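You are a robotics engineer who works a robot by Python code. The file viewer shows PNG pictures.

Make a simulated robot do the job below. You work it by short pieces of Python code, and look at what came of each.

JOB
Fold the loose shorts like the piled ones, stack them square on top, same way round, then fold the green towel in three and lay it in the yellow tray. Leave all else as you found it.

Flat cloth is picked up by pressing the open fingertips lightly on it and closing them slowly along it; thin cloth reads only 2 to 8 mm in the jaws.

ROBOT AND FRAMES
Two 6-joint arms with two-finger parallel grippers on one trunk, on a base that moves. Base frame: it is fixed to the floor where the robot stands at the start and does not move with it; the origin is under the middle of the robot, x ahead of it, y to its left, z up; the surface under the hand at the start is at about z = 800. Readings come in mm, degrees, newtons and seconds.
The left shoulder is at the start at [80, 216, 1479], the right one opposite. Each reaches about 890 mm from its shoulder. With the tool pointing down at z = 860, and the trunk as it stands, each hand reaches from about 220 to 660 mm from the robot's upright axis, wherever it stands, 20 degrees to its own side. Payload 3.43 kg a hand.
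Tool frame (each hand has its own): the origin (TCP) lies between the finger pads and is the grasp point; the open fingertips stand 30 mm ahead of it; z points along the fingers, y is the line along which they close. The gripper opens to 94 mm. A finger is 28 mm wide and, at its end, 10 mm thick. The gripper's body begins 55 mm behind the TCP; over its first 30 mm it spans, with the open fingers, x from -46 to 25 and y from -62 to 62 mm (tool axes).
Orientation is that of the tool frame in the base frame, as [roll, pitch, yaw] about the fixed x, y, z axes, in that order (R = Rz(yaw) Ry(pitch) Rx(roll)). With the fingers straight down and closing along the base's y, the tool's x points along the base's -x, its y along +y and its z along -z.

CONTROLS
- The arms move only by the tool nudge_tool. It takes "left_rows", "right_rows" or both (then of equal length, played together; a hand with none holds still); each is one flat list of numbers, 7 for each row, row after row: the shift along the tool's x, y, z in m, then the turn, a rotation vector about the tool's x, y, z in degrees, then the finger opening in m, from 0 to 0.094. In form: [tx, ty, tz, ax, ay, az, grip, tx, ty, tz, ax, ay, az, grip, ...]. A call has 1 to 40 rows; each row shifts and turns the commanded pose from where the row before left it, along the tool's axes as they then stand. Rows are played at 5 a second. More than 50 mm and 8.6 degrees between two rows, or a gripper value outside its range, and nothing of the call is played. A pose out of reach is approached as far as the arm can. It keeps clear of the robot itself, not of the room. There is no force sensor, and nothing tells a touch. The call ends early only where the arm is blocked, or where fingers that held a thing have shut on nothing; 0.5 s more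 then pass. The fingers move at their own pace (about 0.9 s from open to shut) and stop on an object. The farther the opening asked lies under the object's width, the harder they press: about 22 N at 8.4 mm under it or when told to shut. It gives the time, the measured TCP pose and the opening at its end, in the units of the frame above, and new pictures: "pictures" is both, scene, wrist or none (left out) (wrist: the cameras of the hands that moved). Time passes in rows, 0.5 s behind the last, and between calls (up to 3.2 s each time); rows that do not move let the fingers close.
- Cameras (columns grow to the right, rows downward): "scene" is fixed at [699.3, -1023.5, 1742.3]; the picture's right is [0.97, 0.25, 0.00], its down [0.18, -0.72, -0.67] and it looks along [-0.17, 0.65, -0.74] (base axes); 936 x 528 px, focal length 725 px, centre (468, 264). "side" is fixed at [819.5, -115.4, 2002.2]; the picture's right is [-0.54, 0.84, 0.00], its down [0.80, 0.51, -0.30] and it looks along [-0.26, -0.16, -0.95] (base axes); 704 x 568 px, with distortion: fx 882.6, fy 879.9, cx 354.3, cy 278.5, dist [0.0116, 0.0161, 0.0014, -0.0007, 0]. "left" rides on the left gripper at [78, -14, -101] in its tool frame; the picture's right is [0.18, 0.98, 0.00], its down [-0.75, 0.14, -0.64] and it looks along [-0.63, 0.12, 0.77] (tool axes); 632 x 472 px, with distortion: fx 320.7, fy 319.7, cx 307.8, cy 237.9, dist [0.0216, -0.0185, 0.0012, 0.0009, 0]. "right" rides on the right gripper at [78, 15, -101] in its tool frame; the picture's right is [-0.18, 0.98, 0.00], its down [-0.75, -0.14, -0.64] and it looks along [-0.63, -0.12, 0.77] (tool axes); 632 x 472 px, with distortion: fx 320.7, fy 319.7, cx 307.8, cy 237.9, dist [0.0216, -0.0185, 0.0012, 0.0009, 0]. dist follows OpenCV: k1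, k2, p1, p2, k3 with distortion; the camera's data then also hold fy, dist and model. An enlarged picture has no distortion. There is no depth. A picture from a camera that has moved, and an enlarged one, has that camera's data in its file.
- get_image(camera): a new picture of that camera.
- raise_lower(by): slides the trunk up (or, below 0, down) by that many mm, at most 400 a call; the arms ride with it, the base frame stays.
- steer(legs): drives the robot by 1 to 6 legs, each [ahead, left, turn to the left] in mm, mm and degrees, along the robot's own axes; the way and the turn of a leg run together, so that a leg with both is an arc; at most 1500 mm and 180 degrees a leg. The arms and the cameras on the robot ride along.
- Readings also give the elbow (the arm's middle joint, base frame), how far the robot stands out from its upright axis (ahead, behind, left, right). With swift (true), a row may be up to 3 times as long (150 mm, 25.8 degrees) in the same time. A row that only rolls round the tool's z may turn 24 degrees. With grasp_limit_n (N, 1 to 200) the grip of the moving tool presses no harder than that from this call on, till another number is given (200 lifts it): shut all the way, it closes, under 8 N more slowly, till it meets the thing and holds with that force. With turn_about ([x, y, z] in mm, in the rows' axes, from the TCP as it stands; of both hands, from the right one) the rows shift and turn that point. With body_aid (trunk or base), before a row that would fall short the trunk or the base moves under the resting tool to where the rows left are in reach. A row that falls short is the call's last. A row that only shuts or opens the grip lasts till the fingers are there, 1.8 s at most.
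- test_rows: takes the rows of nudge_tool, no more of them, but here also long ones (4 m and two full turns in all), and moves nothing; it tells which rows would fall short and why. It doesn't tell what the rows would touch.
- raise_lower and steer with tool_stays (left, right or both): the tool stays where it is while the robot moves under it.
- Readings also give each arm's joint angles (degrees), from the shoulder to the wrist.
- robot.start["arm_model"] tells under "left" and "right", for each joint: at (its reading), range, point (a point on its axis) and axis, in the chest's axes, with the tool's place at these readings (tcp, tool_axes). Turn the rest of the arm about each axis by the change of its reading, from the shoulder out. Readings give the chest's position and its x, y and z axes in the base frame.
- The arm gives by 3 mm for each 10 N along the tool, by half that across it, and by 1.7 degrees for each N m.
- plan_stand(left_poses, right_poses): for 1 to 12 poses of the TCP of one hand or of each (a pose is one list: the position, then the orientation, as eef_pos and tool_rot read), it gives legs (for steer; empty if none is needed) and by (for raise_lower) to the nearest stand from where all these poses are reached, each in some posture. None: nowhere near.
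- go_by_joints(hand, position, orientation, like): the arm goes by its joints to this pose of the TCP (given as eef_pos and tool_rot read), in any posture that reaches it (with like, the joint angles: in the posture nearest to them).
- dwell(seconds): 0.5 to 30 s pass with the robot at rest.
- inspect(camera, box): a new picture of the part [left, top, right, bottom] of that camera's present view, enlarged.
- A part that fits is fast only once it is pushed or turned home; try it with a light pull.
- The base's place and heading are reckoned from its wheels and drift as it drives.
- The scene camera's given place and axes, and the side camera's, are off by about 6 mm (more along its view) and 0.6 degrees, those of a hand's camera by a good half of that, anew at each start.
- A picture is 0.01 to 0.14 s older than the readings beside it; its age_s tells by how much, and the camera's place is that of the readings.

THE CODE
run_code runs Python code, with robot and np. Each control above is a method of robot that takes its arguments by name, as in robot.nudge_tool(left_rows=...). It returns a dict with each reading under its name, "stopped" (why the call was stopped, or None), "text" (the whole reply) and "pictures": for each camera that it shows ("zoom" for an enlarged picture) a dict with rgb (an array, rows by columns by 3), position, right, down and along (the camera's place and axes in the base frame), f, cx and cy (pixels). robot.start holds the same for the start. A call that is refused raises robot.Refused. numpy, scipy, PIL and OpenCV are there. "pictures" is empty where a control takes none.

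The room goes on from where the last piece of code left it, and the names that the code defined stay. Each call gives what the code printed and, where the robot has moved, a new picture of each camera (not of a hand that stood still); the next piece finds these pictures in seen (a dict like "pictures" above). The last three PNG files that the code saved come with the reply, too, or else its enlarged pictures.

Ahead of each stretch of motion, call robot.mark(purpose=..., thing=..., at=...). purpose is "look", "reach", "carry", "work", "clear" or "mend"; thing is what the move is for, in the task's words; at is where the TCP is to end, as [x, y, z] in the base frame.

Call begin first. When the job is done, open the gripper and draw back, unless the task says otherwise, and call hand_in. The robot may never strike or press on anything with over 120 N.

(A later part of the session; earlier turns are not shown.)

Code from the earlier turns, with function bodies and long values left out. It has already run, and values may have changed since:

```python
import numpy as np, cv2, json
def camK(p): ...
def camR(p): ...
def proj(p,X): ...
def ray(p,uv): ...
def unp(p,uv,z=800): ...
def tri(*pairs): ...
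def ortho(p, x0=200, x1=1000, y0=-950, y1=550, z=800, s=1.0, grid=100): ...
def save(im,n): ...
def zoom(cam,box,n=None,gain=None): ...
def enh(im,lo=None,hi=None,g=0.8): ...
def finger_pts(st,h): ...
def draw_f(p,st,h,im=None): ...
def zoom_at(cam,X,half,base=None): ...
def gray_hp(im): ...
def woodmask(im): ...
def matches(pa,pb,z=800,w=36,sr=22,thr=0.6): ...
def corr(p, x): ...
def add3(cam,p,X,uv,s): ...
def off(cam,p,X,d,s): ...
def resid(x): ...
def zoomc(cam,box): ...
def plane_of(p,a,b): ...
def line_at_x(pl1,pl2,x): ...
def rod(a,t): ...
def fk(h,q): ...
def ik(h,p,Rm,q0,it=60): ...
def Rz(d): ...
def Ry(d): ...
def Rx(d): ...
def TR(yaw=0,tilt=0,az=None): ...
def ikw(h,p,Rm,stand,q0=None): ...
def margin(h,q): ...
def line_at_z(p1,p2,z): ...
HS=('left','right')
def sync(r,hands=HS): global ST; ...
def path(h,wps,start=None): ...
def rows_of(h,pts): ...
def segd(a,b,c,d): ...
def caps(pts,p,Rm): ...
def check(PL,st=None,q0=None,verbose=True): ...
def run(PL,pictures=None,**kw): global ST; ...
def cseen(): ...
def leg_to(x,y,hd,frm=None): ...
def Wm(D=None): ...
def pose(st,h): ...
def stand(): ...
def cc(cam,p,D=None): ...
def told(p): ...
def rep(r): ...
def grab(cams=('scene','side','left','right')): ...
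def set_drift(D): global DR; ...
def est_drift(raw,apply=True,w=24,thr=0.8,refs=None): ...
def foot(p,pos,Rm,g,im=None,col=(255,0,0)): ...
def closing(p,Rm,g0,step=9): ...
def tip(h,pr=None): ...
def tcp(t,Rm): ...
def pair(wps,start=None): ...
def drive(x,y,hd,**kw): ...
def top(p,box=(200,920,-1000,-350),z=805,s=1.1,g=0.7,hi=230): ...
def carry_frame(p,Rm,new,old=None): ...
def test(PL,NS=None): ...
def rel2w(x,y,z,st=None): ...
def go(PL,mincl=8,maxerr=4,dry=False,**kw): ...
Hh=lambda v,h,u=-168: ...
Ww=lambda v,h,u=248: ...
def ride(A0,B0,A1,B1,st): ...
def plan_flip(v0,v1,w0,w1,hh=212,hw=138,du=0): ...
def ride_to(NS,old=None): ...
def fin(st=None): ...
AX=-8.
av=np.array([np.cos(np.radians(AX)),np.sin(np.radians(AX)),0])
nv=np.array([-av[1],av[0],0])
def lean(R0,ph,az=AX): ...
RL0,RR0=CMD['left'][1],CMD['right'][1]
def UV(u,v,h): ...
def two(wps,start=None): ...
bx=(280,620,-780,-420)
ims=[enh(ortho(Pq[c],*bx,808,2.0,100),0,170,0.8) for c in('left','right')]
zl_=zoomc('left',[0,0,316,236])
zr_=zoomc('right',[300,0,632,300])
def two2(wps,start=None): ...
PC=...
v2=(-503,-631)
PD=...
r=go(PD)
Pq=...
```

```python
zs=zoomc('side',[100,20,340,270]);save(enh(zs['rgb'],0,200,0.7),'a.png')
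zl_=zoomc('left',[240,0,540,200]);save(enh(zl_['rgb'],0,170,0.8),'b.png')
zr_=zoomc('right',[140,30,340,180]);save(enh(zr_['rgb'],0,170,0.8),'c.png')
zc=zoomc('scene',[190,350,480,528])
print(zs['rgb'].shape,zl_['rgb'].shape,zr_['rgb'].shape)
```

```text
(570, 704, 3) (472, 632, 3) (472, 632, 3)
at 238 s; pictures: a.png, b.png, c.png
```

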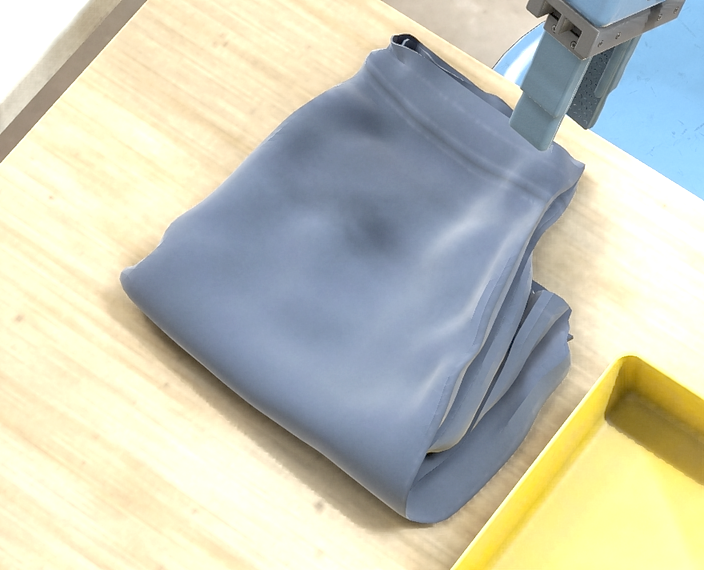

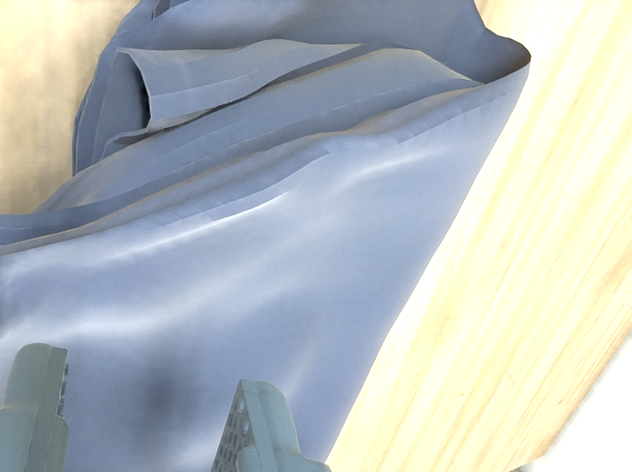

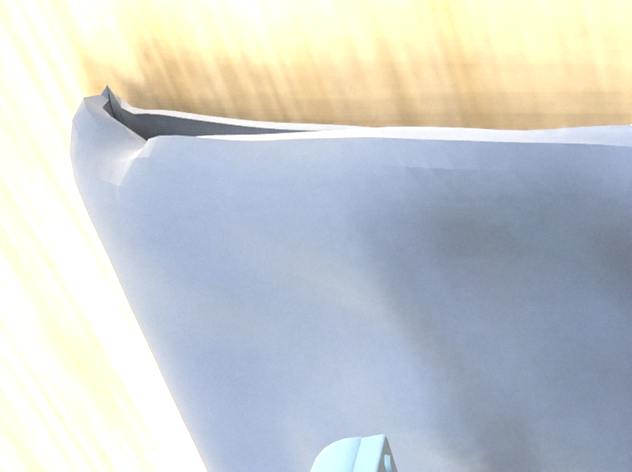

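```python
def curve_tri(p1,pts1,p2,poly2):
    poly2=np.array(poly2,float);seg=np.vstack([np.linspace(a,b,20) for a,b in zip(poly2[:-1],poly2[1:])]);out=[]
    for uv in pts1:
        best=min((tri((p1,uv),(p2,w)) for w in seg),key=lambda t:t[1][0]);X=best[0]
        print(uv,X,best[1],'u,v',(X@av).round(),(X@nv).round());out.append(X)
    return np.array(out)
curve_tri(zs,[(455,380),(440,420),(428,452),(415,478),(408,497),(408,515),(430,524),(470,497)],zl_,[(200,178),(320,134),(400,108),(440,92),(480,84),(510,74),(528,62),(530,52),(520,40),(500,36),(485,30),(470,0)])
print('inner fold');curve_tri(zs,[(440,452),(460,442),(470,425),(490,375)],zl_,[(475,80),(445,65),(415,50),(385,48),(330,62),(260,92)])
print('right corner',tri((zs,(122,275)),(zr_,(88,98))),tri((zs,(166,232)),(zr_,(150,138))))
for z in (800,810,820,830,840):
    X=unp(zs,[(122,280),(165,335),(240,395),(330,462),(405,515)],z);print(z,(X@av).round(),(X@nv).round())
```

```text
(455, 380) [ 444.8 -503.9  826.2] [0.0, 0.0] u,v 511.0 -437.0
(440, 420) [ 477.1 -491.7  840.2] [0.0, 0.0] u,v 541.0 -421.0
(428, 452) [ 503.2 -481.   855.1] [0.0, 0.0] u,v 565.0 -406.0
(415, 478) [ 519.9 -480.2  848. ] [0.0, 0.0] u,v 582.0 -403.0
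(408, 497) [ 530.4 -479.5  839.1] [0.0, 0.0] u,v 592.0 -401.0
(408, 515) [ 535.3 -479.   818.6] [0.0, 0.0] u,v 597.0 -400.0
(430, 524) [ 529.7 -468.8  805.9] [1.3, 1.3] u,v 590.0 -391.0
(470, 497) [ 505.  -459.   822.9] [7.2, 7.2] u,v 564.0 -384.0
inner fold
(440, 452) [ 491.8 -483.1  828.7] [0.1, 0.1] u,v 554.0 -410.0
(460, 442) [ 476.1 -480.2  817.9] [0.6, 0.6] u,v 538.0 -409.0
(470, 425) [ 465.7 -478.   827.1] [0.1, 0.1] u,v 528.0 -409.0
(490, 375) [ 445.  -472.3  872.3] [0.0, 0.0] u,v 506.0 -406.0
right corner (array([ 497.6, -735.6,  815.6]), [0.5, 0.5]) (array([ 460.6, -723.5,  828.9]), [0.6, 0.6])
800 [595. 605. 603. 599. 594.] [-665. -614. -547. -469. -407.]
810 [596. 606. 605. 601. 596.] [-659. -609. -542. -465. -404.]
820 [598. 608. 607. 603. 598.] [-654. -604. -537. -462. -401.]
830 [600. 610. 609. 605. 600.] [-648. -599. -533. -458. -397.]
840 [602. 612. 611. 607. 602.] [-643. -594. -528. -454. -394.]
at 238 s; pictures: none, as the robot has not moved
```

```python
PAZ=74.0
ea=np.array([np.cos(np.radians(PAZ)),np.sin(np.radians(PAZ)),0]);en=np.array([-ea[1],ea[0],0])
def AN(a,n,z): return ea*a+en*n+[0,0,z]
def Rh(h,az,ph,lat=0):
    "closing along az; fingers lean ph toward az; lat: fingers tilted toward the right (-n)"
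    R0=TR(az-90,lat,az-90) if h=='left' else TR(az+90,lat,az-90)
    return lean(R0,ph,az)
print(np.array([760,286,0])@ea,np.array([760,286,0])@en,np.array([691,23,0])@ea,np.array([691,23,0])@en,np.array([506,79,0])@ea,np.array([506,79,0])@en)
import itertools,time
def laykeys(ph0,ph1,latL,latR):
    K=[(225,1090),(290,1025),(350,965),(410,905),(465,842)]
    return {h:[(tcp(AN(a,n,z),Rh(h,PAZ,ph,lat)),Rh(h,PAZ,ph,lat),0) for (a,z),ph in zip(K,np.linspace(ph0,ph1,5))] for h,n,lat in(('left',-435,latL),('right',-625,latR))}
q00={'left':np.array([-25,20,0,90,0,-100,-40.]),'right':np.array([-10,25,0,80,0,-100,-100.])}
t0=time.time();out=[]
for hd,y,cz in itertools.product((20,30,40,50,60),(-60,0,60,120,180),(1380,1440,1500)):
    x=225+0.039*(y+740)-25-(80*np.cos(np.radians(hd))+135*np.sin(np.radians(hd)))
    PL=laykeys(15,-15,8,8)
    res,cl,q=check(PL,(x,y,hd,cz),q00,verbose=False)
    out.append((round(max(r['err'] for r in res.values()),1),round(cl[0]),round(min(r['mar'] for r in res.values()),1),round(x),y,hd,cz,[(round(r['err']),r.get('at')) for r in res.values()]))
out.sort(key=lambda o:o[0]+max(0,20-o[1]))
for o in out[:15]: print(o)
print(time.time()-t0)
```

```text
484.4052354592786 -651.7266051494606 212.57443187612773 -657.8921727095874 215.4121760225288 -464.62306703524644
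(np.float64(62.1), 11, np.float64(0.0), 72, -60, 50, 1440, [(52, 4), (62, 0)])
(np.float64(65.4), 2, np.float64(0.0), 81, 0, 40, 1440, [(54, 0), (65, 0)])
(np.float64(17.0), -47, np.float64(0.0), 85, 120, 40, 1500, [(0, 4), (17, 4)])
(np.float64(47.4), -19, np.float64(0.0), 83, 60, 40, 1500, [(10, 4), (47, 4)])
(np.float64(41.5), -31, np.float64(0.0), 97, 120, 30, 1500, [(14, 0), (41, 4)])
(np.float64(66.2), -7, np.float64(0.0), 74, 0, 50, 1500, [(66, 4), (55, 4)])
(np.float64(17.8), -57, np.float64(0.0), 99, 180, 30, 1500, [(0, 4), (18, 0)])
(np.float64(87.4), 11, np.float64(0.0), 92, 0, 30, 1440, [(87, 0), (80, 4)])
(np.float64(32.6), -45, np.float64(0.0), 115, 180, 20, 1500, [(33, 0), (32, 4)])
(np.float64(85.6), 8, np.float64(0.0), 81, 0, 40, 1500, [(35, 4), (86, 4)])
(np.float64(98.5), 21, np.float64(0.0), 78, -60, 40, 1440, [(52, 0), (98, 4)])
(np.float64(75.1), -4, np.float64(0.0), 94, 60, 30, 1500, [(20, 0), (75, 4)])
(np.float64(62.0), -18, np.float64(0.0), 112, 120, 20, 1500, [(45, 0), (62, 4)])
(np.float64(101.5), 17, np.float64(2.1), 72, -60, 50, 1500, [(88, 4), (101, 4)])
(np.float64(50.5), -36, np.float64(0.0), 76, 60, 50, 1500, [(50, 4), (24, 4)])
3.894890546798706
at 238 s; pictures: none, as the robot has not moved
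```

```python
from scipy.optimize import minimize
def xlim(y,hd): return 227+0.039*(y+740-100)-25-(80*np.cos(np.radians(hd))+135*np.sin(np.radians(abs(hd))))
KL=[(232,1080),(345,965),(465,842)]
def lay_from(v,K=KL):
    # v: y,hd,cz, left(yaw0,ph0,lat0,yaw1,ph1,lat1), right(...)
    PL={}
    for h,n,o in(('left',-435,v[3:9]),('right',-625,v[9:15])):
        PL[h]=[]
        for (a,z) in K:
            f=(a-KL[0][0])/(KL[-1][0]-KL[0][0]);w=o[:3]*(1-f)+o[3:]*f
            Rm=Rh(h,PAZ+w[0],w[1],w[2]);PL[h].append((tcp(AN(a,n,z),Rm),Rm,0))
    return PL,(xlim(v[0],v[1]),v[0],v[1],v[2])
def cost(v,verbose=False):
    PL,st=lay_from(v);c=0
    res,cl,q=check(PL,st,q00,verbose=verbose)
    for r in res.values(): c+=r['err']*3+max(0,4-r['mar'])*3+max(0,25-r['ext'])*0.5
    c+=max(0,18-cl[0])*2+max(0,v[2]-1505)*2
    for o in(v[3:9],v[9:15]):
        c+=(o[0]/15)**2+(o[3]/8)**2+(o[1]/25)**2+((o[4]+25)/12)**2+((o[2]-o[5])/10)**2+(o[5]/10)**2+(o[2]/12)**2
    return c
best=[]
t0=time.time()
for y,hd,cz in((0,45,1470),(60,35,1490),(-40,55,1450)):
    v0=np.r_[y,hd,cz,0,15,12,0,-10,10,0,15,15,0,-5,15.]
    sc=np.r_[30,6,25,[6]*12]
    s=minimize(lambda u:cost(v0+u*sc),np.zeros(15),method='Powell',options=dict(maxfev=900,xtol=0.05,ftol=0.01))
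    v=v0+s.x*sc;print(round(s.fun,1),v.round(0),xlim(v[0],v[1]));cost(v,True);best.append(v)
print(time.time()-t0)
```

```text
12.7 [  22.   42. 1467.  -21.   15.   11.    2.  -13.   10.   -5.   22.   10.
    4.   -3.   13.] 77.77286048481898
left {'err': 0.0, 'mar': 4.0, 'low': 1088.1, 'dq': 60.0, 'step': 176.8, 'rot': 18.8, 'at': 2.0, 'ext': 24.9} [-26.0, 42.0, 0.0, 25.0, 18.0, -66.0, -36.0]
right {'err': 0.2, 'mar': 4.0, 'low': 1053.1, 'dq': 72.8, 'step': 175.9, 'rot': 13.7, 'at': 2.0, 'ext': 25.3} [-1.0, 43.0, 0.0, 25.0, -14.0, -64.0, -119.0]
arm-arm clearance 20 at row 0
7.9 [ 105.   36. 1493.   -0.  -21.    8.    0.  -23.    8.   -0.   10.   15.
    3.   -7.   12.] 87.31033418589448
left {'err': 0.0, 'mar': 5.6, 'low': 1110.9, 'dq': 54.0, 'step': 172.2, 'rot': 0.9, 'at': 2.0, 'ext': 25.0} [-25.0, 38.0, 0.0, 25.0, 26.0, -68.0, -36.0]
right {'err': 0.1, 'mar': 4.0, 'low': 1077.5, 'dq': 70.4, 'step': 175.0, 'rot': 9.4, 'at': 2.0, 'ext': 26.4} [-4.0, 39.0, 0.0, 26.0, -16.0, -65.0, -122.0]
arm-arm clearance 18 at row 0
11.4 [ 2.100e+01  4.500e+01  1.434e+03 -9.000e+00  1.500e+01  1.800e+01
  1.000e+00 -1.600e+01  1.100e+01 -1.000e+00  2.600e+01  1.500e+01
  1.000e+00 -8.000e+00  1.000e+01] 75.98759754150302
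left {'err': 0.0, 'mar': 4.0, 'low': 1056.2, 'dq': 60.8, 'step': 177.7, 'rot': 17.1, 'at': 2.0, 'ext': 28.9} [-27.0, 43.0, 0.0, 29.0, 20.0, -73.0, -37.0]
right {'err': 0.1, 'mar': 4.0, 'low': 1019.4, 'dq': 74.0, 'step': 177.9, 'rot': 17.9, 'at': 2.0, 'ext': 30.0} [1.0, 43.0, 0.0, 30.0, -13.0, -75.0, -119.0]
arm-arm clearance 20 at row 0
27.987144947052002
at 238 s; pictures: none, as the robot has not moved
```

```python
for v in best:
    PL,st=lay_from(v,[(232,1080),(290,1022),(345,965),(405,903),(465,842)])
    print(np.round(st),[ (Rz(-st[2])@(PL[h][0][0]-[st[0],st[1],0])).round() for h in HS])
    print(test(PL,st)['text'][:900])
```

```text
[  78.   22.   42. 1467.] [array([ 345., -208., 1108.]), array([ 441., -374., 1107.])]
left hand would fall short: row 1, 2 (row 1: the arm would meet the robot's body; short by 91.0 mm and 6.0 degrees; another posture of the arm reaches the last pose; with body_aid the robot looks for a place from which the rows are in reach)
[  87.  105.   36. 1493.] [array([ 326., -222., 1108.]), array([ 429., -378., 1109.])]
left hand would fall short: row 1 (row 1: joint 5 at its end (1 is at the shoulder); short by 203.0 mm and 40.0 degrees; another posture of the arm reaches the last pose; with body_aid the robot looks for a place from which the rows are in reach)
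[  76.   21.   45. 1434.] [array([ 337., -220., 1108.]), array([ 425., -392., 1106.])]
left hand would fall short: row 1, 2 (row 1: the arm would meet the robot's body; short by 119.0 mm and 9.0 degrees; another posture of the arm reaches the last pose; with body_aid the robot looks for a place from which the rows are in reach)
at 238 s; pictures: scene, side
```

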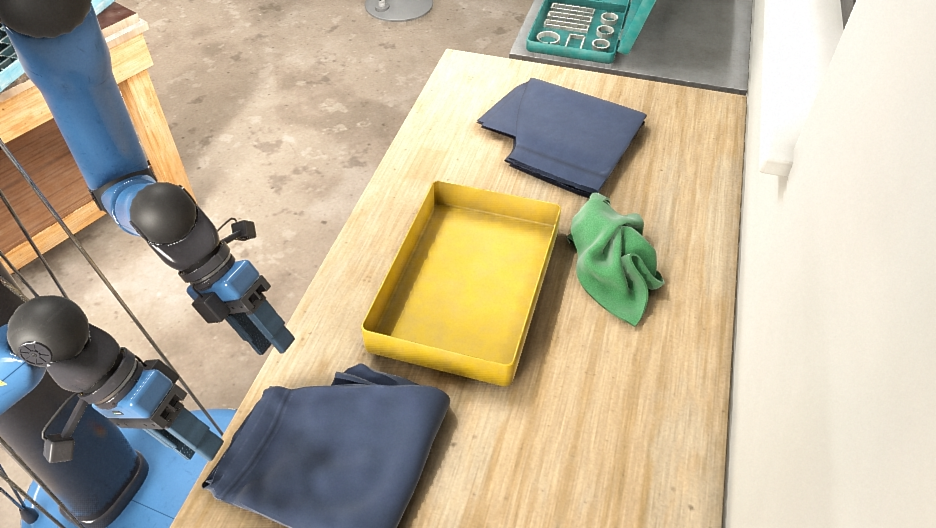

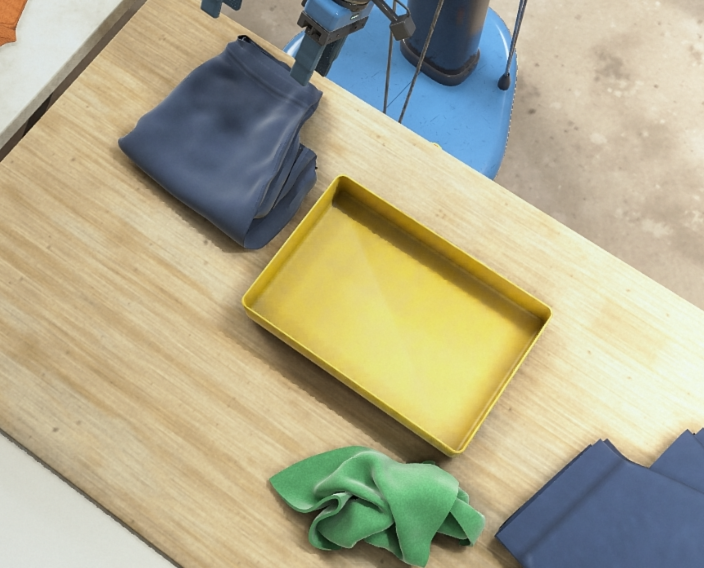

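```python
def evalkeys(keys,verbose=False):
    "keys: list of (stand, {h:(p,R)})"
    q=dict(q00);c=0;info=[]
    for st,P in keys:
        cp={};row=[]
        for h in HS:
            p,Rm=P[h];qq,ep,er,pts=ikw(h,p,Rm,st,q[h]);q[h]=qq;cp[h]=caps(pts,p,Rm)
            c+=(ep+3*er)*3+max(0,5-margin(h,qq))*3+max(0,25-qq[3])*0.5+max(0,-50-qq[0])*2
            row.append((round(ep+3*er,1),qq.round().tolist()))
        d=min(segd(a,b,e,f)-r1-r2 for a,b,r1 in cp['left'] for e,f,r2 in cp['right']);c+=max(0,20-d)*2
        if verbose: print(np.round(st),row,round(d))
    return c
K2=[(232,1080),(290,1010),(405,960),(465,842)]
def keys2(v):
    ride_=v[15];s0=(xlim(v[0],v[1])-v[16]**2/100,v[0],v[1],v[2]);keys=[]
    s1=(s0[0]+v[17],s0[1]+ride_,v[1],v[2])
    for k,(a,z) in enumerate([(232,1080),(330,990),(330+v[18],990),(465,842)]):
        f=[0,.4,.4,1][k];P={}
        for h,n,o in(('left',-435,v[3:9]),('right',-625,v[9:15])):
            w=o[:3]*(1-f)+o[3:]*f;Rm=Rh(h,PAZ+w[0],w[1],w[2]);P[h]=(tcp(AN(a,n,z),Rm),Rm)
        keys.append((s0 if k<2 else s1,P))
    return keys
def pen(v):
    c=max(0,v[2]-1505)*2
    for o in(v[3:9],v[9:15]):
        c+=(o[0]/15)**2+(o[3]/8)**2+(o[1]/25)**2+((o[4]+25)/12)**2+((o[2]-o[5])/10)**2+(o[5]/10)**2+(o[2]/12)**2
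    return c
def cost1(v,verbose=False):
    PL,st=lay_from(v);return evalkeys([(st,{h:PL[h][k][:2] for h in HS}) for k in range(3)],verbose)+pen(v)
best=[];t0=time.time()
for y,hd,cz in((-40,40,1440),(0,30,1420),(-80,50,1420),(20,20,1400)):
    v0=np.r_[y,hd,cz,0,10,15,0,-10,15,0,20,20,0,0,20.]
    sc=np.r_[30,6,25,[6]*12]
    s=minimize(lambda u:cost1(v0+u*sc),np.zeros(15),method='Powell',options=dict(maxfev=1200,xtol=0.05,ftol=0.01))
    v=v0+s.x*sc;print(round(s.fun,1),v.round(0).tolist());cost1(v,True);best.append(v)
print(time.time()-t0)
```

```text
13.7 [22.0, 43.0, 1466.0, -2.0, -15.0, 17.0, 0.0, -18.0, 16.0, -1.0, 15.0, 18.0, 3.0, -3.0, 13.0]
[  77.   22.   43. 1466.] [(np.float64(0.0), [-50.0, 22.0, 0.0, 104.0, 18.0, -110.0, -0.0]), (np.float64(0.0), [24.0, 3.0, 0.0, 130.0, 1.0, -110.0, -142.0])] 36
[  77.   22.   43. 1466.] [(np.float64(0.0), [-36.0, 21.0, 0.0, 83.0, 21.0, -94.0, -18.0]), (np.float64(0.0), [9.0, 11.0, 0.0, 99.0, -8.0, -95.0, -132.0])] 69
[  77.   22.   43. 1466.] [(np.float64(0.0), [-24.0, 41.0, 0.0, 25.0, 26.0, -65.0, -43.0]), (np.float64(0.1), [-1.0, 42.0, 0.0, 27.0, -14.0, -65.0, -118.0])] 93
19.4 [9.0, 46.0, 1444.0, -6.0, -14.0, 28.0, 2.0, -18.0, 16.0, -0.0, 18.0, 20.0, 1.0, -10.0, 19.0]
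[  75.    9.   46. 1444.] [(np.float64(0.0), [-49.0, 19.0, 0.0, 110.0, 21.0, -104.0, -6.0]), (np.float64(0.0), [28.0, 2.0, 0.0, 134.0, 4.0, -110.0, -141.0])] 51
[  75.    9.   46. 1444.] [(np.float64(0.0), [-36.0, 21.0, 0.0, 86.0, 24.0, -92.0, -21.0]), (np.float64(0.0), [9.0, 11.0, 0.0, 102.0, -13.0, -97.0, -130.0])] 62
[  75.    9.   46. 1444.] [(np.float64(0.0), [-26.0, 43.0, 0.0, 26.0, 26.0, -67.0, -42.0]), (np.float64(0.0), [-2.0, 44.0, 0.0, 25.0, -23.0, -70.0, -111.0])] 76
19.3 [-47.0, 47.0, 1446.0, -0.0, -2.0, 21.0, 1.0, -6.0, 14.0, -0.0, 19.0, 18.0, 3.0, 3.0, 14.0]
[  72.  -47.   47. 1446.] [(np.float64(0.0), [-50.0, 22.0, 0.0, 109.0, 7.0, -110.0, -9.0]), (np.float64(0.0), [21.0, 6.0, 0.0, 130.0, 1.0, -110.0, -134.0])] 42
[  72.  -47.   47. 1446.] [(np.float64(0.0), [-36.0, 22.0, 0.0, 86.0, 11.0, -94.0, -23.0]), (np.float64(0.0), [8.0, 14.0, 0.0, 97.0, -6.0, -93.0, -126.0])] 71
[  72.  -47.   47. 1446.] [(np.float64(0.0), [-25.0, 44.0, 0.0, 26.0, 14.0, -63.0, -41.0]), (np.float64(0.1), [-0.0, 44.0, 0.0, 26.0, -12.0, -61.0, -115.0])] 88
18.6 [48.0, 36.0, 1479.0, -29.0, -3.0, 20.0, 1.0, -23.0, 11.0, -2.0, 10.0, 19.0, 5.0, -2.0, 17.0]
[  85.   48.   36. 1479.] [(np.float64(0.0), [-50.0, 17.0, 0.0, 109.0, 13.0, -109.0, -24.0]), (np.float64(0.0), [15.0, 4.0, 0.0, 127.0, -4.0, -110.0, -142.0])] 27
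[  85.   48.   36. 1479.] [(np.float64(0.0), [-34.0, 17.0, 0.0, 87.0, 19.0, -97.0, -27.0]), (np.float64(0.0), [1.0, 11.0, 0.0, 96.0, -11.0, -92.0, -131.0])] 61
[  85.   48.   36. 1479.] [(np.float64(0.0), [-19.0, 38.0, 0.0, 28.0, 27.0, -71.0, -40.0]), (np.float64(0.1), [-8.0, 40.0, 0.0, 26.0, -18.0, -60.0, -116.0])] 70
42.854947328567505
at 238 s; pictures: none, as the robot has not moved
```

```python
PL,st=lay_from(best[0],[(232,1080),(290,1022),(345,965),(405,903),(465,842)])
print(test(PL,st)['text'][:900])
def grip_pose(h,u,v,hh,ph,lat):
    Rm=Rh(h,AX,ph,lat);return tcp(UV(u,v,hh),Rm),Rm
PG={}
for h,v in(('left',-441),('right',-630)):
    PG[h]=path(h,[(6,*grip_pose(h,520,v,128,6,5),60),(10,*grip_pose(h,592,v,78,-11,5),68)])
    PG[h]+=path(h,[(6,*grip_pose(h,590,v,7,-12,5),68)],PG[h][-1])
go(PG,dry=True)
```

```text
left hand would fall short: row 1 (row 1: joint 5 at its end (1 is at the shoulder); short by 153.0 mm and 28.0 degrees; another posture of the arm reaches the last pose; with body_aid the robot looks for a place from which the rows are in reach)
left {'err': 34.2, 'mar': 0.0, 'low': 910.6, 'dq': 13.4, 'step': 35.6, 'rot': 5.7, 'at': 6.0, 'ext': 49.8} [-7.0, 40.0, 0.0, 50.0, 7.0, -101.0, -82.0]
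right {'err': 34.7, 'mar': 0.0, 'low': 910.3, 'dq': 14.0, 'step': 35.0, 'rot': 5.9, 'at': 5.0, 'ext': 37.1} [-17.0, 47.0, 0.0, 37.0, -1.0, -97.0, -74.0]
arm-arm clearance 78 at row 0
TEST: left hand would fall short: row 5, 6, 7, 8 (row 5: joint 5 at its end (1 is at the shoulder); short by 18.0 mm and 3.0 degrees; another posture of the arm reaches the last pose; with body_aid the robot looks for a place from which the rows are in reach)
right hand would fall short: row 5, 6, 7 (row 5: joint 5 at its end (1 is at the shoulder); short by 28.0 mm and 5.0 degrees; another posture of the arm reaches the last pose; with body_aid the robot looks for a place from which the rows are in r
NOT RUN
at 238 s; pictures: scene, side
```

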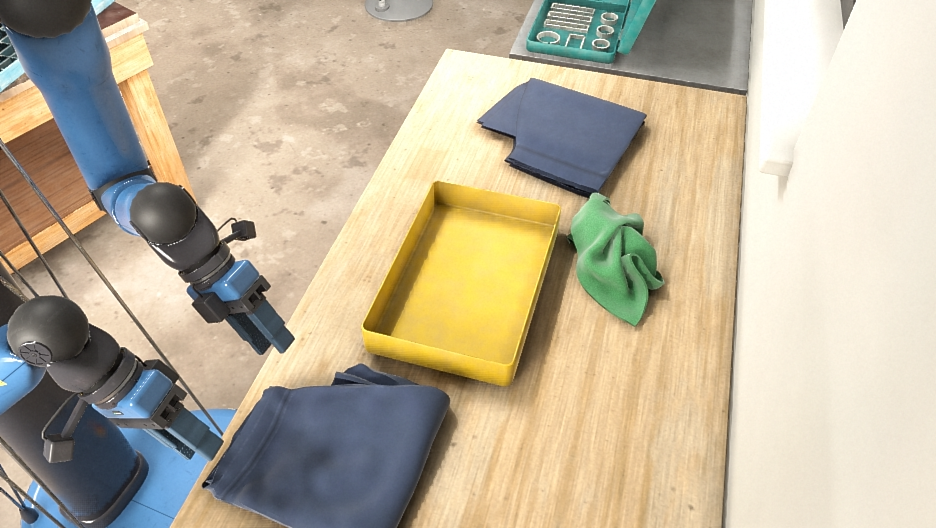

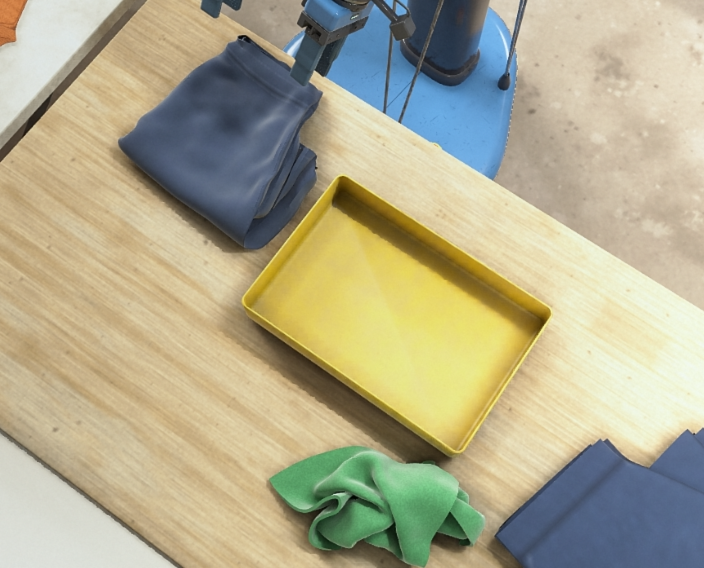

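```python
PL,st=lay_from(best[0],[(465,842),(405,903),(345,965),(290,1022),(232,1080)])
pre={h:[(rel2w(560,y,1000,st),Rh(h,st[2],25,0),0)] for h,y in(('left',100),('right',-100))}
print(test({h:pre[h]+PL[h] for h in HS},st)['text'][:900])
PG={}
for h,v in(('left',-441),('right',-630)):
    PG[h]=path(h,[(5,*grip_pose(h,505,v,112,16,3),56),(10,*grip_pose(h,592,v,76,-7,5),68)])
    PG[h]+=path(h,[(6,*grip_pose(h,590,v,7,-12,5),68)],PG[h][-1])
go(PG,dry=True)
```

```text
every row is in reach
left {'err': 0.1, 'mar': 1.8, 'low': 910.7, 'dq': 11.9, 'step': 36.8, 'rot': 6.0, 'at': 15.0, 'ext': 49.8} [-7.0, 40.0, 0.0, 50.0, 7.0, -101.0, -82.0]
right {'err': 0.1, 'mar': 2.1, 'low': 910.2, 'dq': 12.5, 'step': 36.1, 'rot': 6.0, 'at': 10.0, 'ext': 37.0} [-17.0, 47.0, 0.0, 37.0, -1.0, -97.0, -74.0]
arm-arm clearance 79 at row 0
dry ok
at 238 s; pictures: scene, side
```

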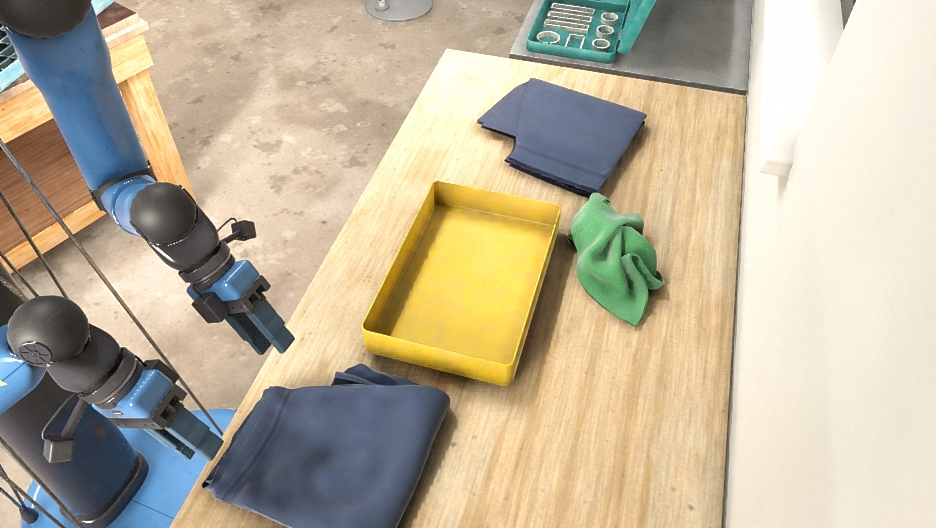

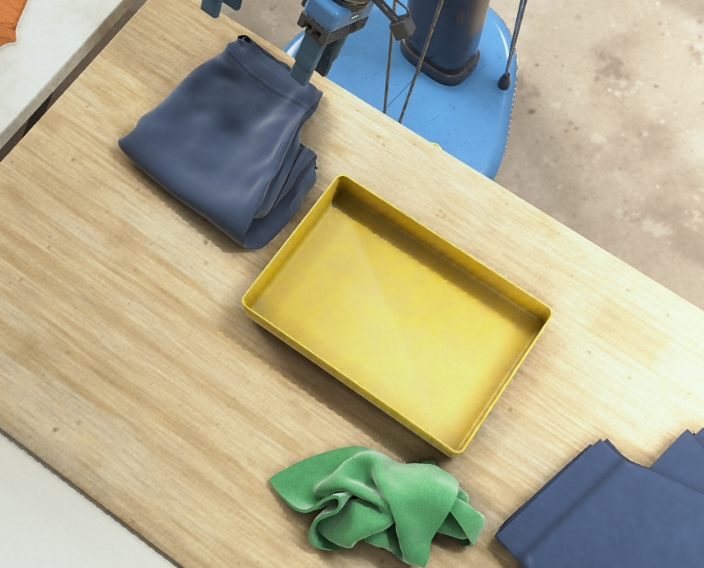

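```python
robot.mark(purpose='reach',thing='loose shorts: folded edge',at=told(UV(585,-441,37)))
PG={h:path(h,[(5,*grip_pose(h,505,v,112,16,3),60),(10,*grip_pose(h,586,v,76,-6,5),80)]) for h,v in(('left',-441),('right',-630))}
r=go(PG)
Pq={c:cc(c,p) for c,p in grab().items()}
zl_=zoomc('left',[170,60,450,270]);save(enh(zl_['rgb'],0,150,0.7),'b.png')
zr_=zoomc('right',[170,60,450,270]);save(enh(zr_['rgb'],0,150,0.7),'c.png')
```

```text
left {'err': 0.1, 'mar': 1.8, 'low': 910.7, 'dq': 11.0, 'step': 36.7, 'rot': 5.8, 'at': 2.0, 'ext': 72.5} [-7.0, 34.0, 0.0, 72.0, 6.0, -112.0, -80.0]
right {'err': 0.0, 'mar': 2.1, 'low': 910.3, 'dq': 11.6, 'step': 36.1, 'rot': 5.8, 'at': 2.0, 'ext': 64.6} [-18.0, 39.0, 0.0, 65.0, -3.0, -111.0, -74.0]
arm-arm clearance 79 at row 0
t 240.2 stopped None stand [ -94.2 -558.3   -8.2 1329.4]
  left [ 522.5 -516.   906.6] [-174.0, 5.0, 83.6] gap 79.9 q [-7.1, 34.4, 0.0, 72.7, 6.2, -112.4, -80.3] err [0.1 0.1 0.5]
  right [ 496.3 -703.6  906. ] [174.1, -5.1, -96.6] gap 80.2 q [-17.7, 38.8, 0.0, 64.9, -3.3, -110.8, -73.6] err [ 0.2 -0.3 -0.1]
at 240 s; pictures: scene, right, left, side, b.png, c.png
```

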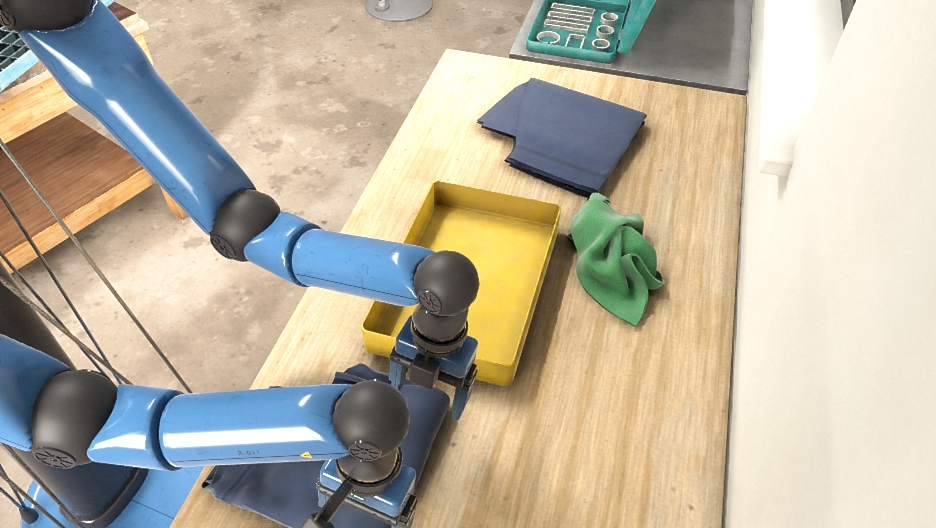

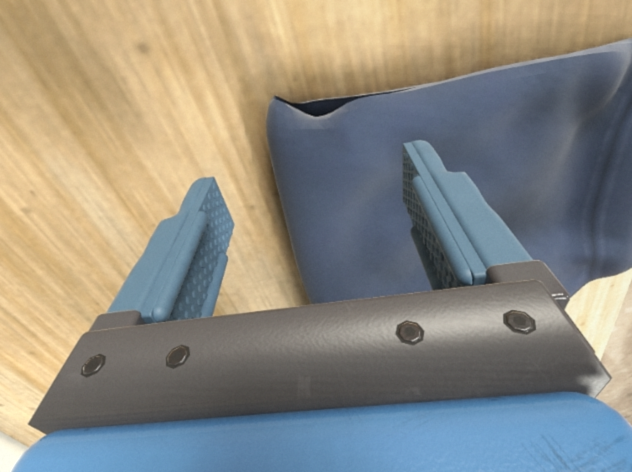

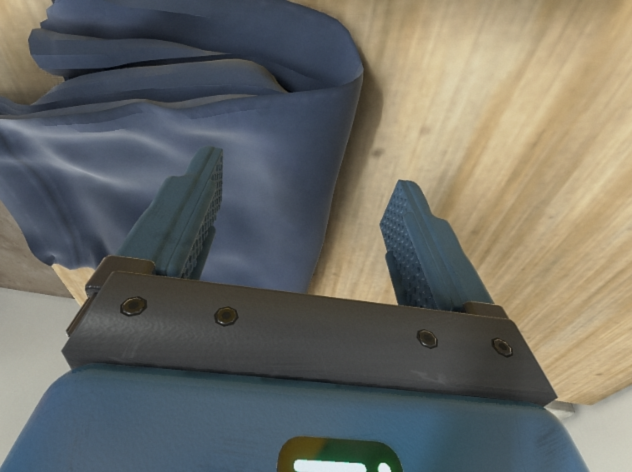

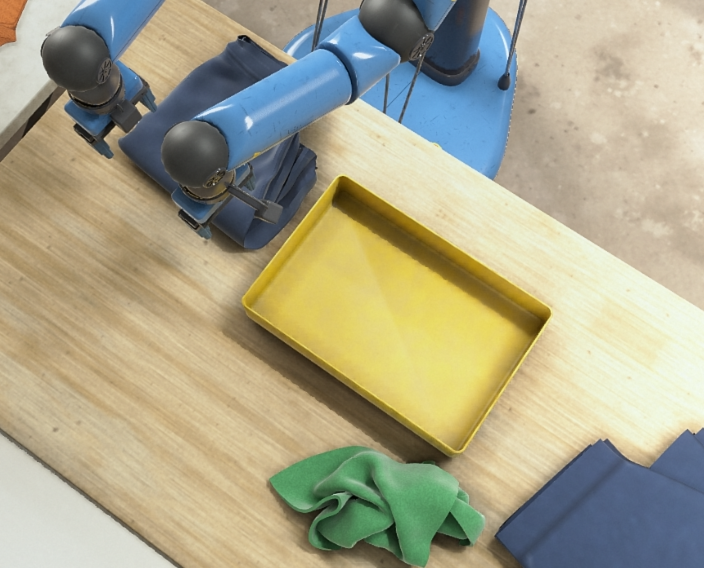

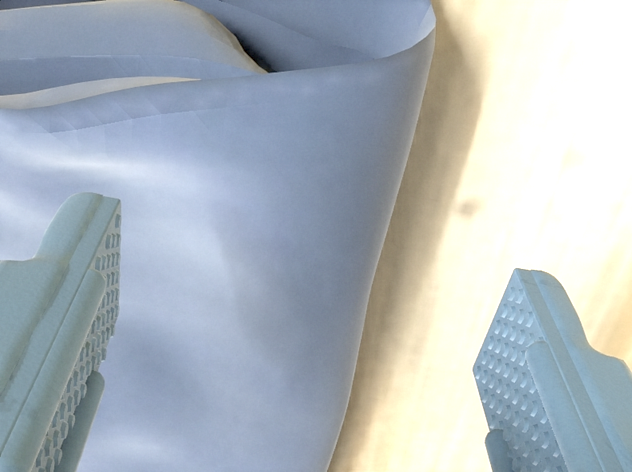

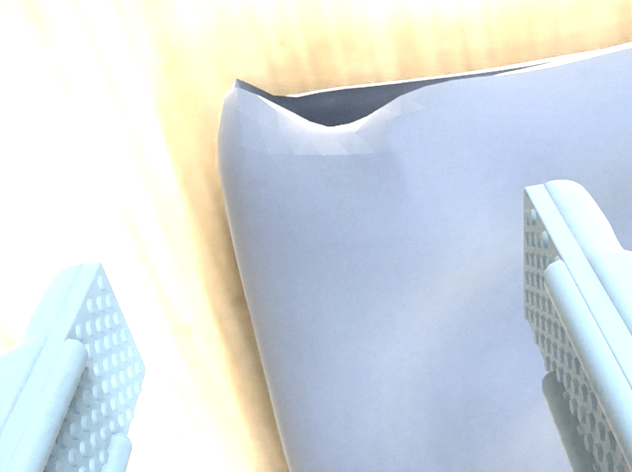

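```python
for z in (812,822,832):
    X=unp(Pq['left'],[(240,59),(265,65),(278,80),(288,90),(362,65),(345,150),(330,210)],z);print(z,(X@av).round(),(X@nv).round())
X=unp(Pq['right'],[(275,98),(267,125),(280,200),(305,290),(318,116)],815);print((X@av).round(),(X@nv).round())
im=enh(Pq['left']['rgb'],0,150,0.7);p_,R_=grip_pose('left',579,-446,8,-11,5);foot(Pq['left'],p_,R_,82,im)
im2=enh(Pq['right']['rgb'],0,150,0.7);p_,R_=grip_pose('right',583,-628,7,-12,5);foot(Pq['right'],p_,R_,70,im2)
save(np.hstack([im,im2]),'a.png')
```

```text
812 [534. 548. 556. 563. 600. 605. 607.] [-413. -413. -419. -423. -401. -452. -503.]
822 [536. 550. 557. 564. 599. 604. 606.] [-409. -409. -415. -419. -398. -446. -495.]
832 [539. 552. 559. 565. 598. 603. 605.] [-406. -406. -412. -415. -396. -441. -487.]
[596. 604. 608. 607. 573.] [-661. -647. -597. -510. -646.]
at 240 s; pictures: a.png
```

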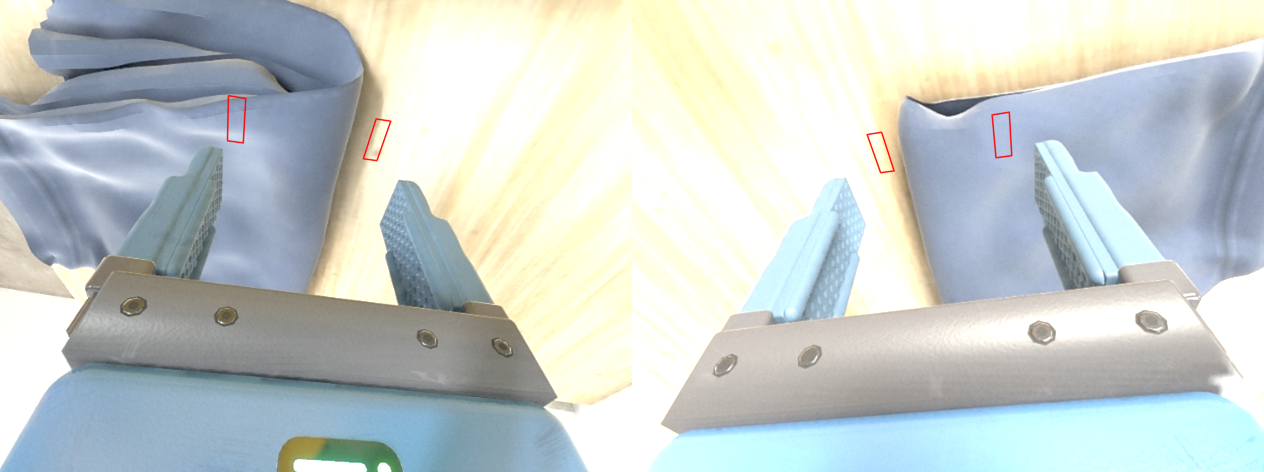

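```python
PG={}
for h,(u,v,hh,ph,g) in dict(left=(582,-450,8,-11,80),right=(584,-627,6.5,-12,70)).items():
    p_,R_=grip_pose(h,u,v,hh,ph,5)
    PG[h]=path(h,[(6,p_,R_,g)])+[(p_,R_,g)]+[(p_,R_,gg) for gg in np.linspace(g,20,8)[1:]]+[(p_,R_,0)]*3
r=go(PG)
Pq={c:cc(c,p) for c,p in grab().items()}
zl_=zoomc('left',[170,60,450,270]);zr_=zoomc('right',[170,60,450,270])
save(np.hstack([enh(zl_['rgb'],0,170,0.7),enh(zr_['rgb'],0,170,0.7)]),'c.png')
```

```text
left {'err': 0.1, 'mar': 3.4, 'low': 997.0, 'dq': 4.4, 'step': 16.6, 'rot': 1.2, 'at': 6.0, 'ext': 55.0} [-8.0, 37.0, 0.0, 55.0, 7.0, -102.0, -81.0]
right {'err': 0.2, 'mar': 4.9, 'low': 1016.5, 'dq': 6.1, 'step': 16.9, 'rot': 1.4, 'at': 5.0, 'ext': 40.3} [-17.0, 45.0, 0.0, 40.0, -1.0, -98.0, -73.0]
arm-arm clearance 77 at row 5
t 246.4 stopped None stand [ -95.7 -557.9   -8.2 1329.3]
  left [ 521.  -525.2  842.1] [-169.0, 4.8, 83.8] gap 16.7 q [-7.9, 37.6, 0.0, 54.9, 6.5, -102.7, -80.8] err [ 1.2 -0.4  4.4]
  right [ 498.2 -699.9  839.7] [167.9, -4.6, -96.1] gap 13.9 q [-17.2, 45.3, 0.0, 40.2, -0.9, -98.5, -73.4] err [0.6 0.6 3.6]
at 246 s; pictures: scene, right, left, side, c.png
```

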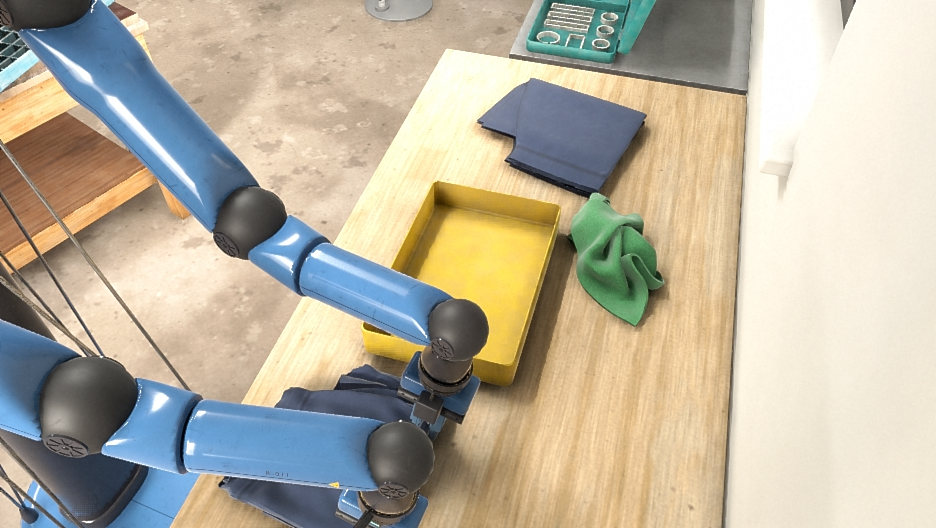

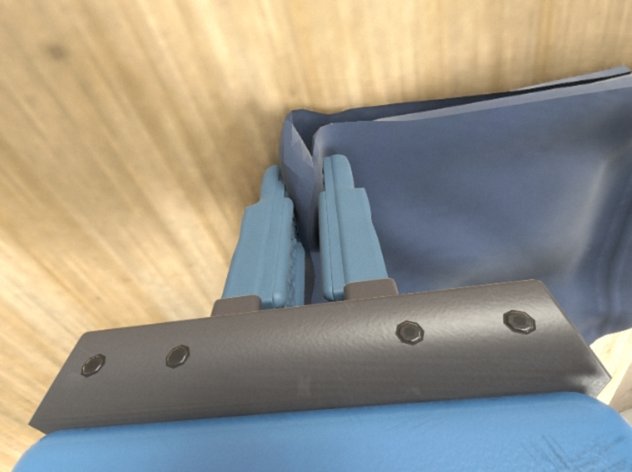

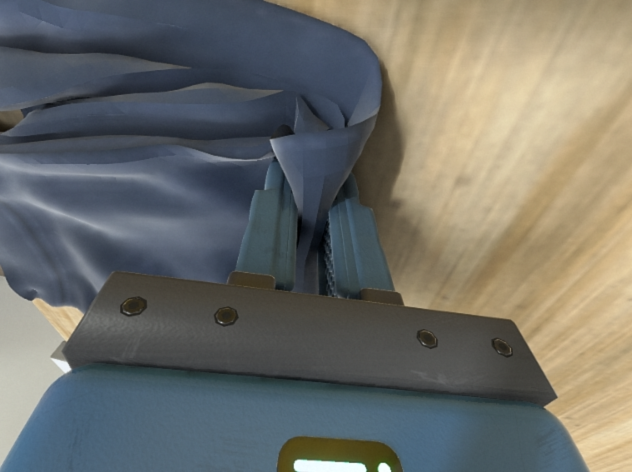

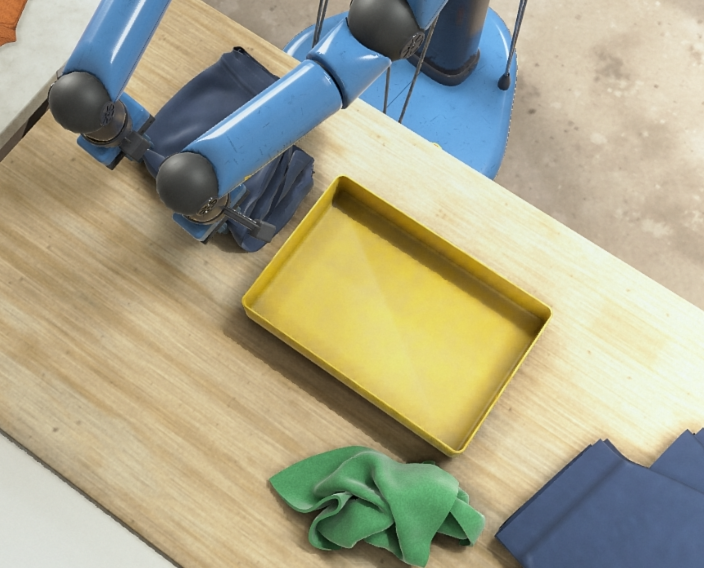

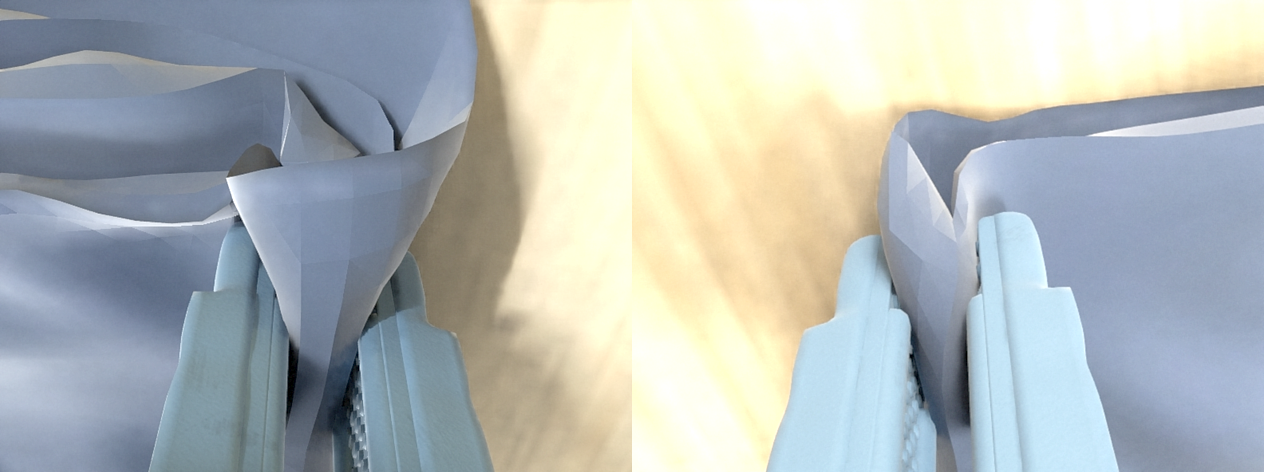

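```python
NL,NR=-449,-626
K3=[(205,1105),(224,1040),(330,945),(436,842)]
def lay3(v):
    keys=[];st=(xlim(v[0],v[1])-8,v[0],v[1],v[2])
    for k,(a,z) in enumerate(K3):
        f=[0,0.2,0.6,1][k];P={}
        for h,n,o in(('left',NL,v[3:9]),('right',NR,v[9:15])):
            w=o[:3]*(1-f)+o[3:]*f;Rm=Rh(h,PAZ+w[0],w[1],w[2]);P[h]=(tcp(AN(a,n,z),Rm),Rm)
        keys.append((st,P))
    return keys
def pen(v):
    c=max(0,v[2]-1500)*2
    for o in(v[3:9],v[9:15]):
        c+=(o[0]/12)**2+(o[3]/6)**2+((o[1]+5)/25)**2+((o[4]+25)/10)**2+((o[2]-5)/10)**2+((o[5]-5)/7)**2
    return c
cost3=lambda v,vb=False: evalkeys(lay3(v),vb)+pen(v)
best=[];t0=time.time()
for y,hd,cz in((10,43,1480),(-10,48,1495),(30,38,1495)):
    v0=np.r_[y,hd,cz,0,-10,20,0,-18,12,0,15,20,0,-8,12.]
    sc=np.r_[30,6,25,[6]*12]
    s=minimize(lambda u:cost3(v0+u*sc),np.zeros(15),method='Powell',options=dict(maxfev=1300,xtol=0.05,ftol=0.005))
    v=v0+s.x*sc;print(round(s.fun,1),v.round(0).tolist());cost3(v,True);best.append(v)
print(time.time()-t0)
```

```text
9.9 [70.0, 33.0, 1462.0, -2.0, -21.0, 18.0, 0.0, -23.0, 6.0, -4.0, 21.0, 20.0, 2.0, -9.0, 9.0]
[  80.   70.   33. 1462.] [(np.float64(0.0), [-50.0, 21.0, 0.0, 109.0, 21.0, -110.0, 13.0]), (np.float64(0.0), [25.0, 2.0, 0.0, 135.0, 8.0, -110.0, -143.0])] 34
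[  80.   70.   33. 1462.] [(np.float64(0.1), [-47.0, 18.0, 0.0, 101.0, 22.0, -103.0, 7.0]), (np.float64(0.1), [20.0, 1.0, 0.0, 125.0, 3.0, -103.0, -144.0])] 37
[  80.   70.   33. 1462.] [(np.float64(0.0), [-34.0, 20.0, 0.0, 81.0, 24.0, -96.0, -10.0]), (np.float64(0.0), [3.0, 12.0, 0.0, 95.0, -8.0, -95.0, -135.0])] 58
[  80.   70.   33. 1462.] [(np.float64(0.0), [-23.0, 36.0, 0.0, 36.0, 24.0, -78.0, -31.0]), (np.float64(0.1), [-6.0, 43.0, 0.0, 26.0, -14.0, -71.0, -122.0])] 69
11.4 [36.0, 36.0, 1461.0, 2.0, -19.0, 19.0, 2.0, -20.0, 8.0, -5.0, 25.0, 16.0, 2.0, -4.0, 8.0]
[  76.   36.   36. 1461.] [(np.float64(0.0), [-49.0, 21.0, 0.0, 110.0, 19.0, -110.0, 12.0]), (np.float64(0.0), [26.0, 3.0, 0.0, 134.0, 12.0, -110.0, -138.0])] 48
[  76.   36.   36. 1461.] [(np.float64(0.1), [-46.0, 18.0, 0.0, 102.0, 20.0, -103.0, 7.0]), (np.float64(0.1), [21.0, 2.0, 0.0, 124.0, 7.0, -103.0, -140.0])] 51
[  76.   36.   36. 1461.] [(np.float64(0.0), [-33.0, 21.0, 0.0, 81.0, 22.0, -94.0, -12.0]), (np.float64(0.0), [5.0, 13.0, 0.0, 94.0, -4.0, -94.0, -132.0])] 72
[  76.   36.   36. 1461.] [(np.float64(0.1), [-23.0, 39.0, 0.0, 32.0, 23.0, -74.0, -33.0]), (np.float64(0.1), [-4.0, 43.0, 0.0, 26.0, -10.0, -68.0, -123.0])] 76
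9.6 [90.0, 35.0, 1495.0, -3.0, -28.0, 9.0, 1.0, -20.0, 9.0, -1.0, 11.0, 20.0, 6.0, -9.0, 11.0]
[  80.   90.   35. 1495.] [(np.float64(0.0), [-50.0, 25.0, 0.0, 95.0, 30.0, -109.0, 11.0]), (np.float64(0.0), [26.0, 2.0, 0.0, 131.0, 1.0, -110.0, -152.0])] 20
[  80.   90.   35. 1495.] [(np.float64(0.0), [-48.0, 22.0, 0.0, 88.0, 27.0, -101.0, 5.0]), (np.float64(0.1), [21.0, -0.0, 0.0, 121.0, -3.0, -101.0, -151.0])] 28
[  80.   90.   35. 1495.] [(np.float64(0.0), [-37.0, 22.0, 0.0, 71.0, 24.0, -90.0, -11.0]), (np.float64(0.0), [6.0, 10.0, 0.0, 91.0, -10.0, -91.0, -139.0])] 53
[  80.   90.   35. 1495.] [(np.float64(0.1), [-27.0, 37.0, 0.0, 28.0, 24.0, -66.0, -31.0]), (np.float64(0.1), [-4.0, 40.0, 0.0, 25.0, -16.0, -64.0, -125.0])] 68
41.71611714363098
at 246 s; pictures: none, as the robot has not moved
```

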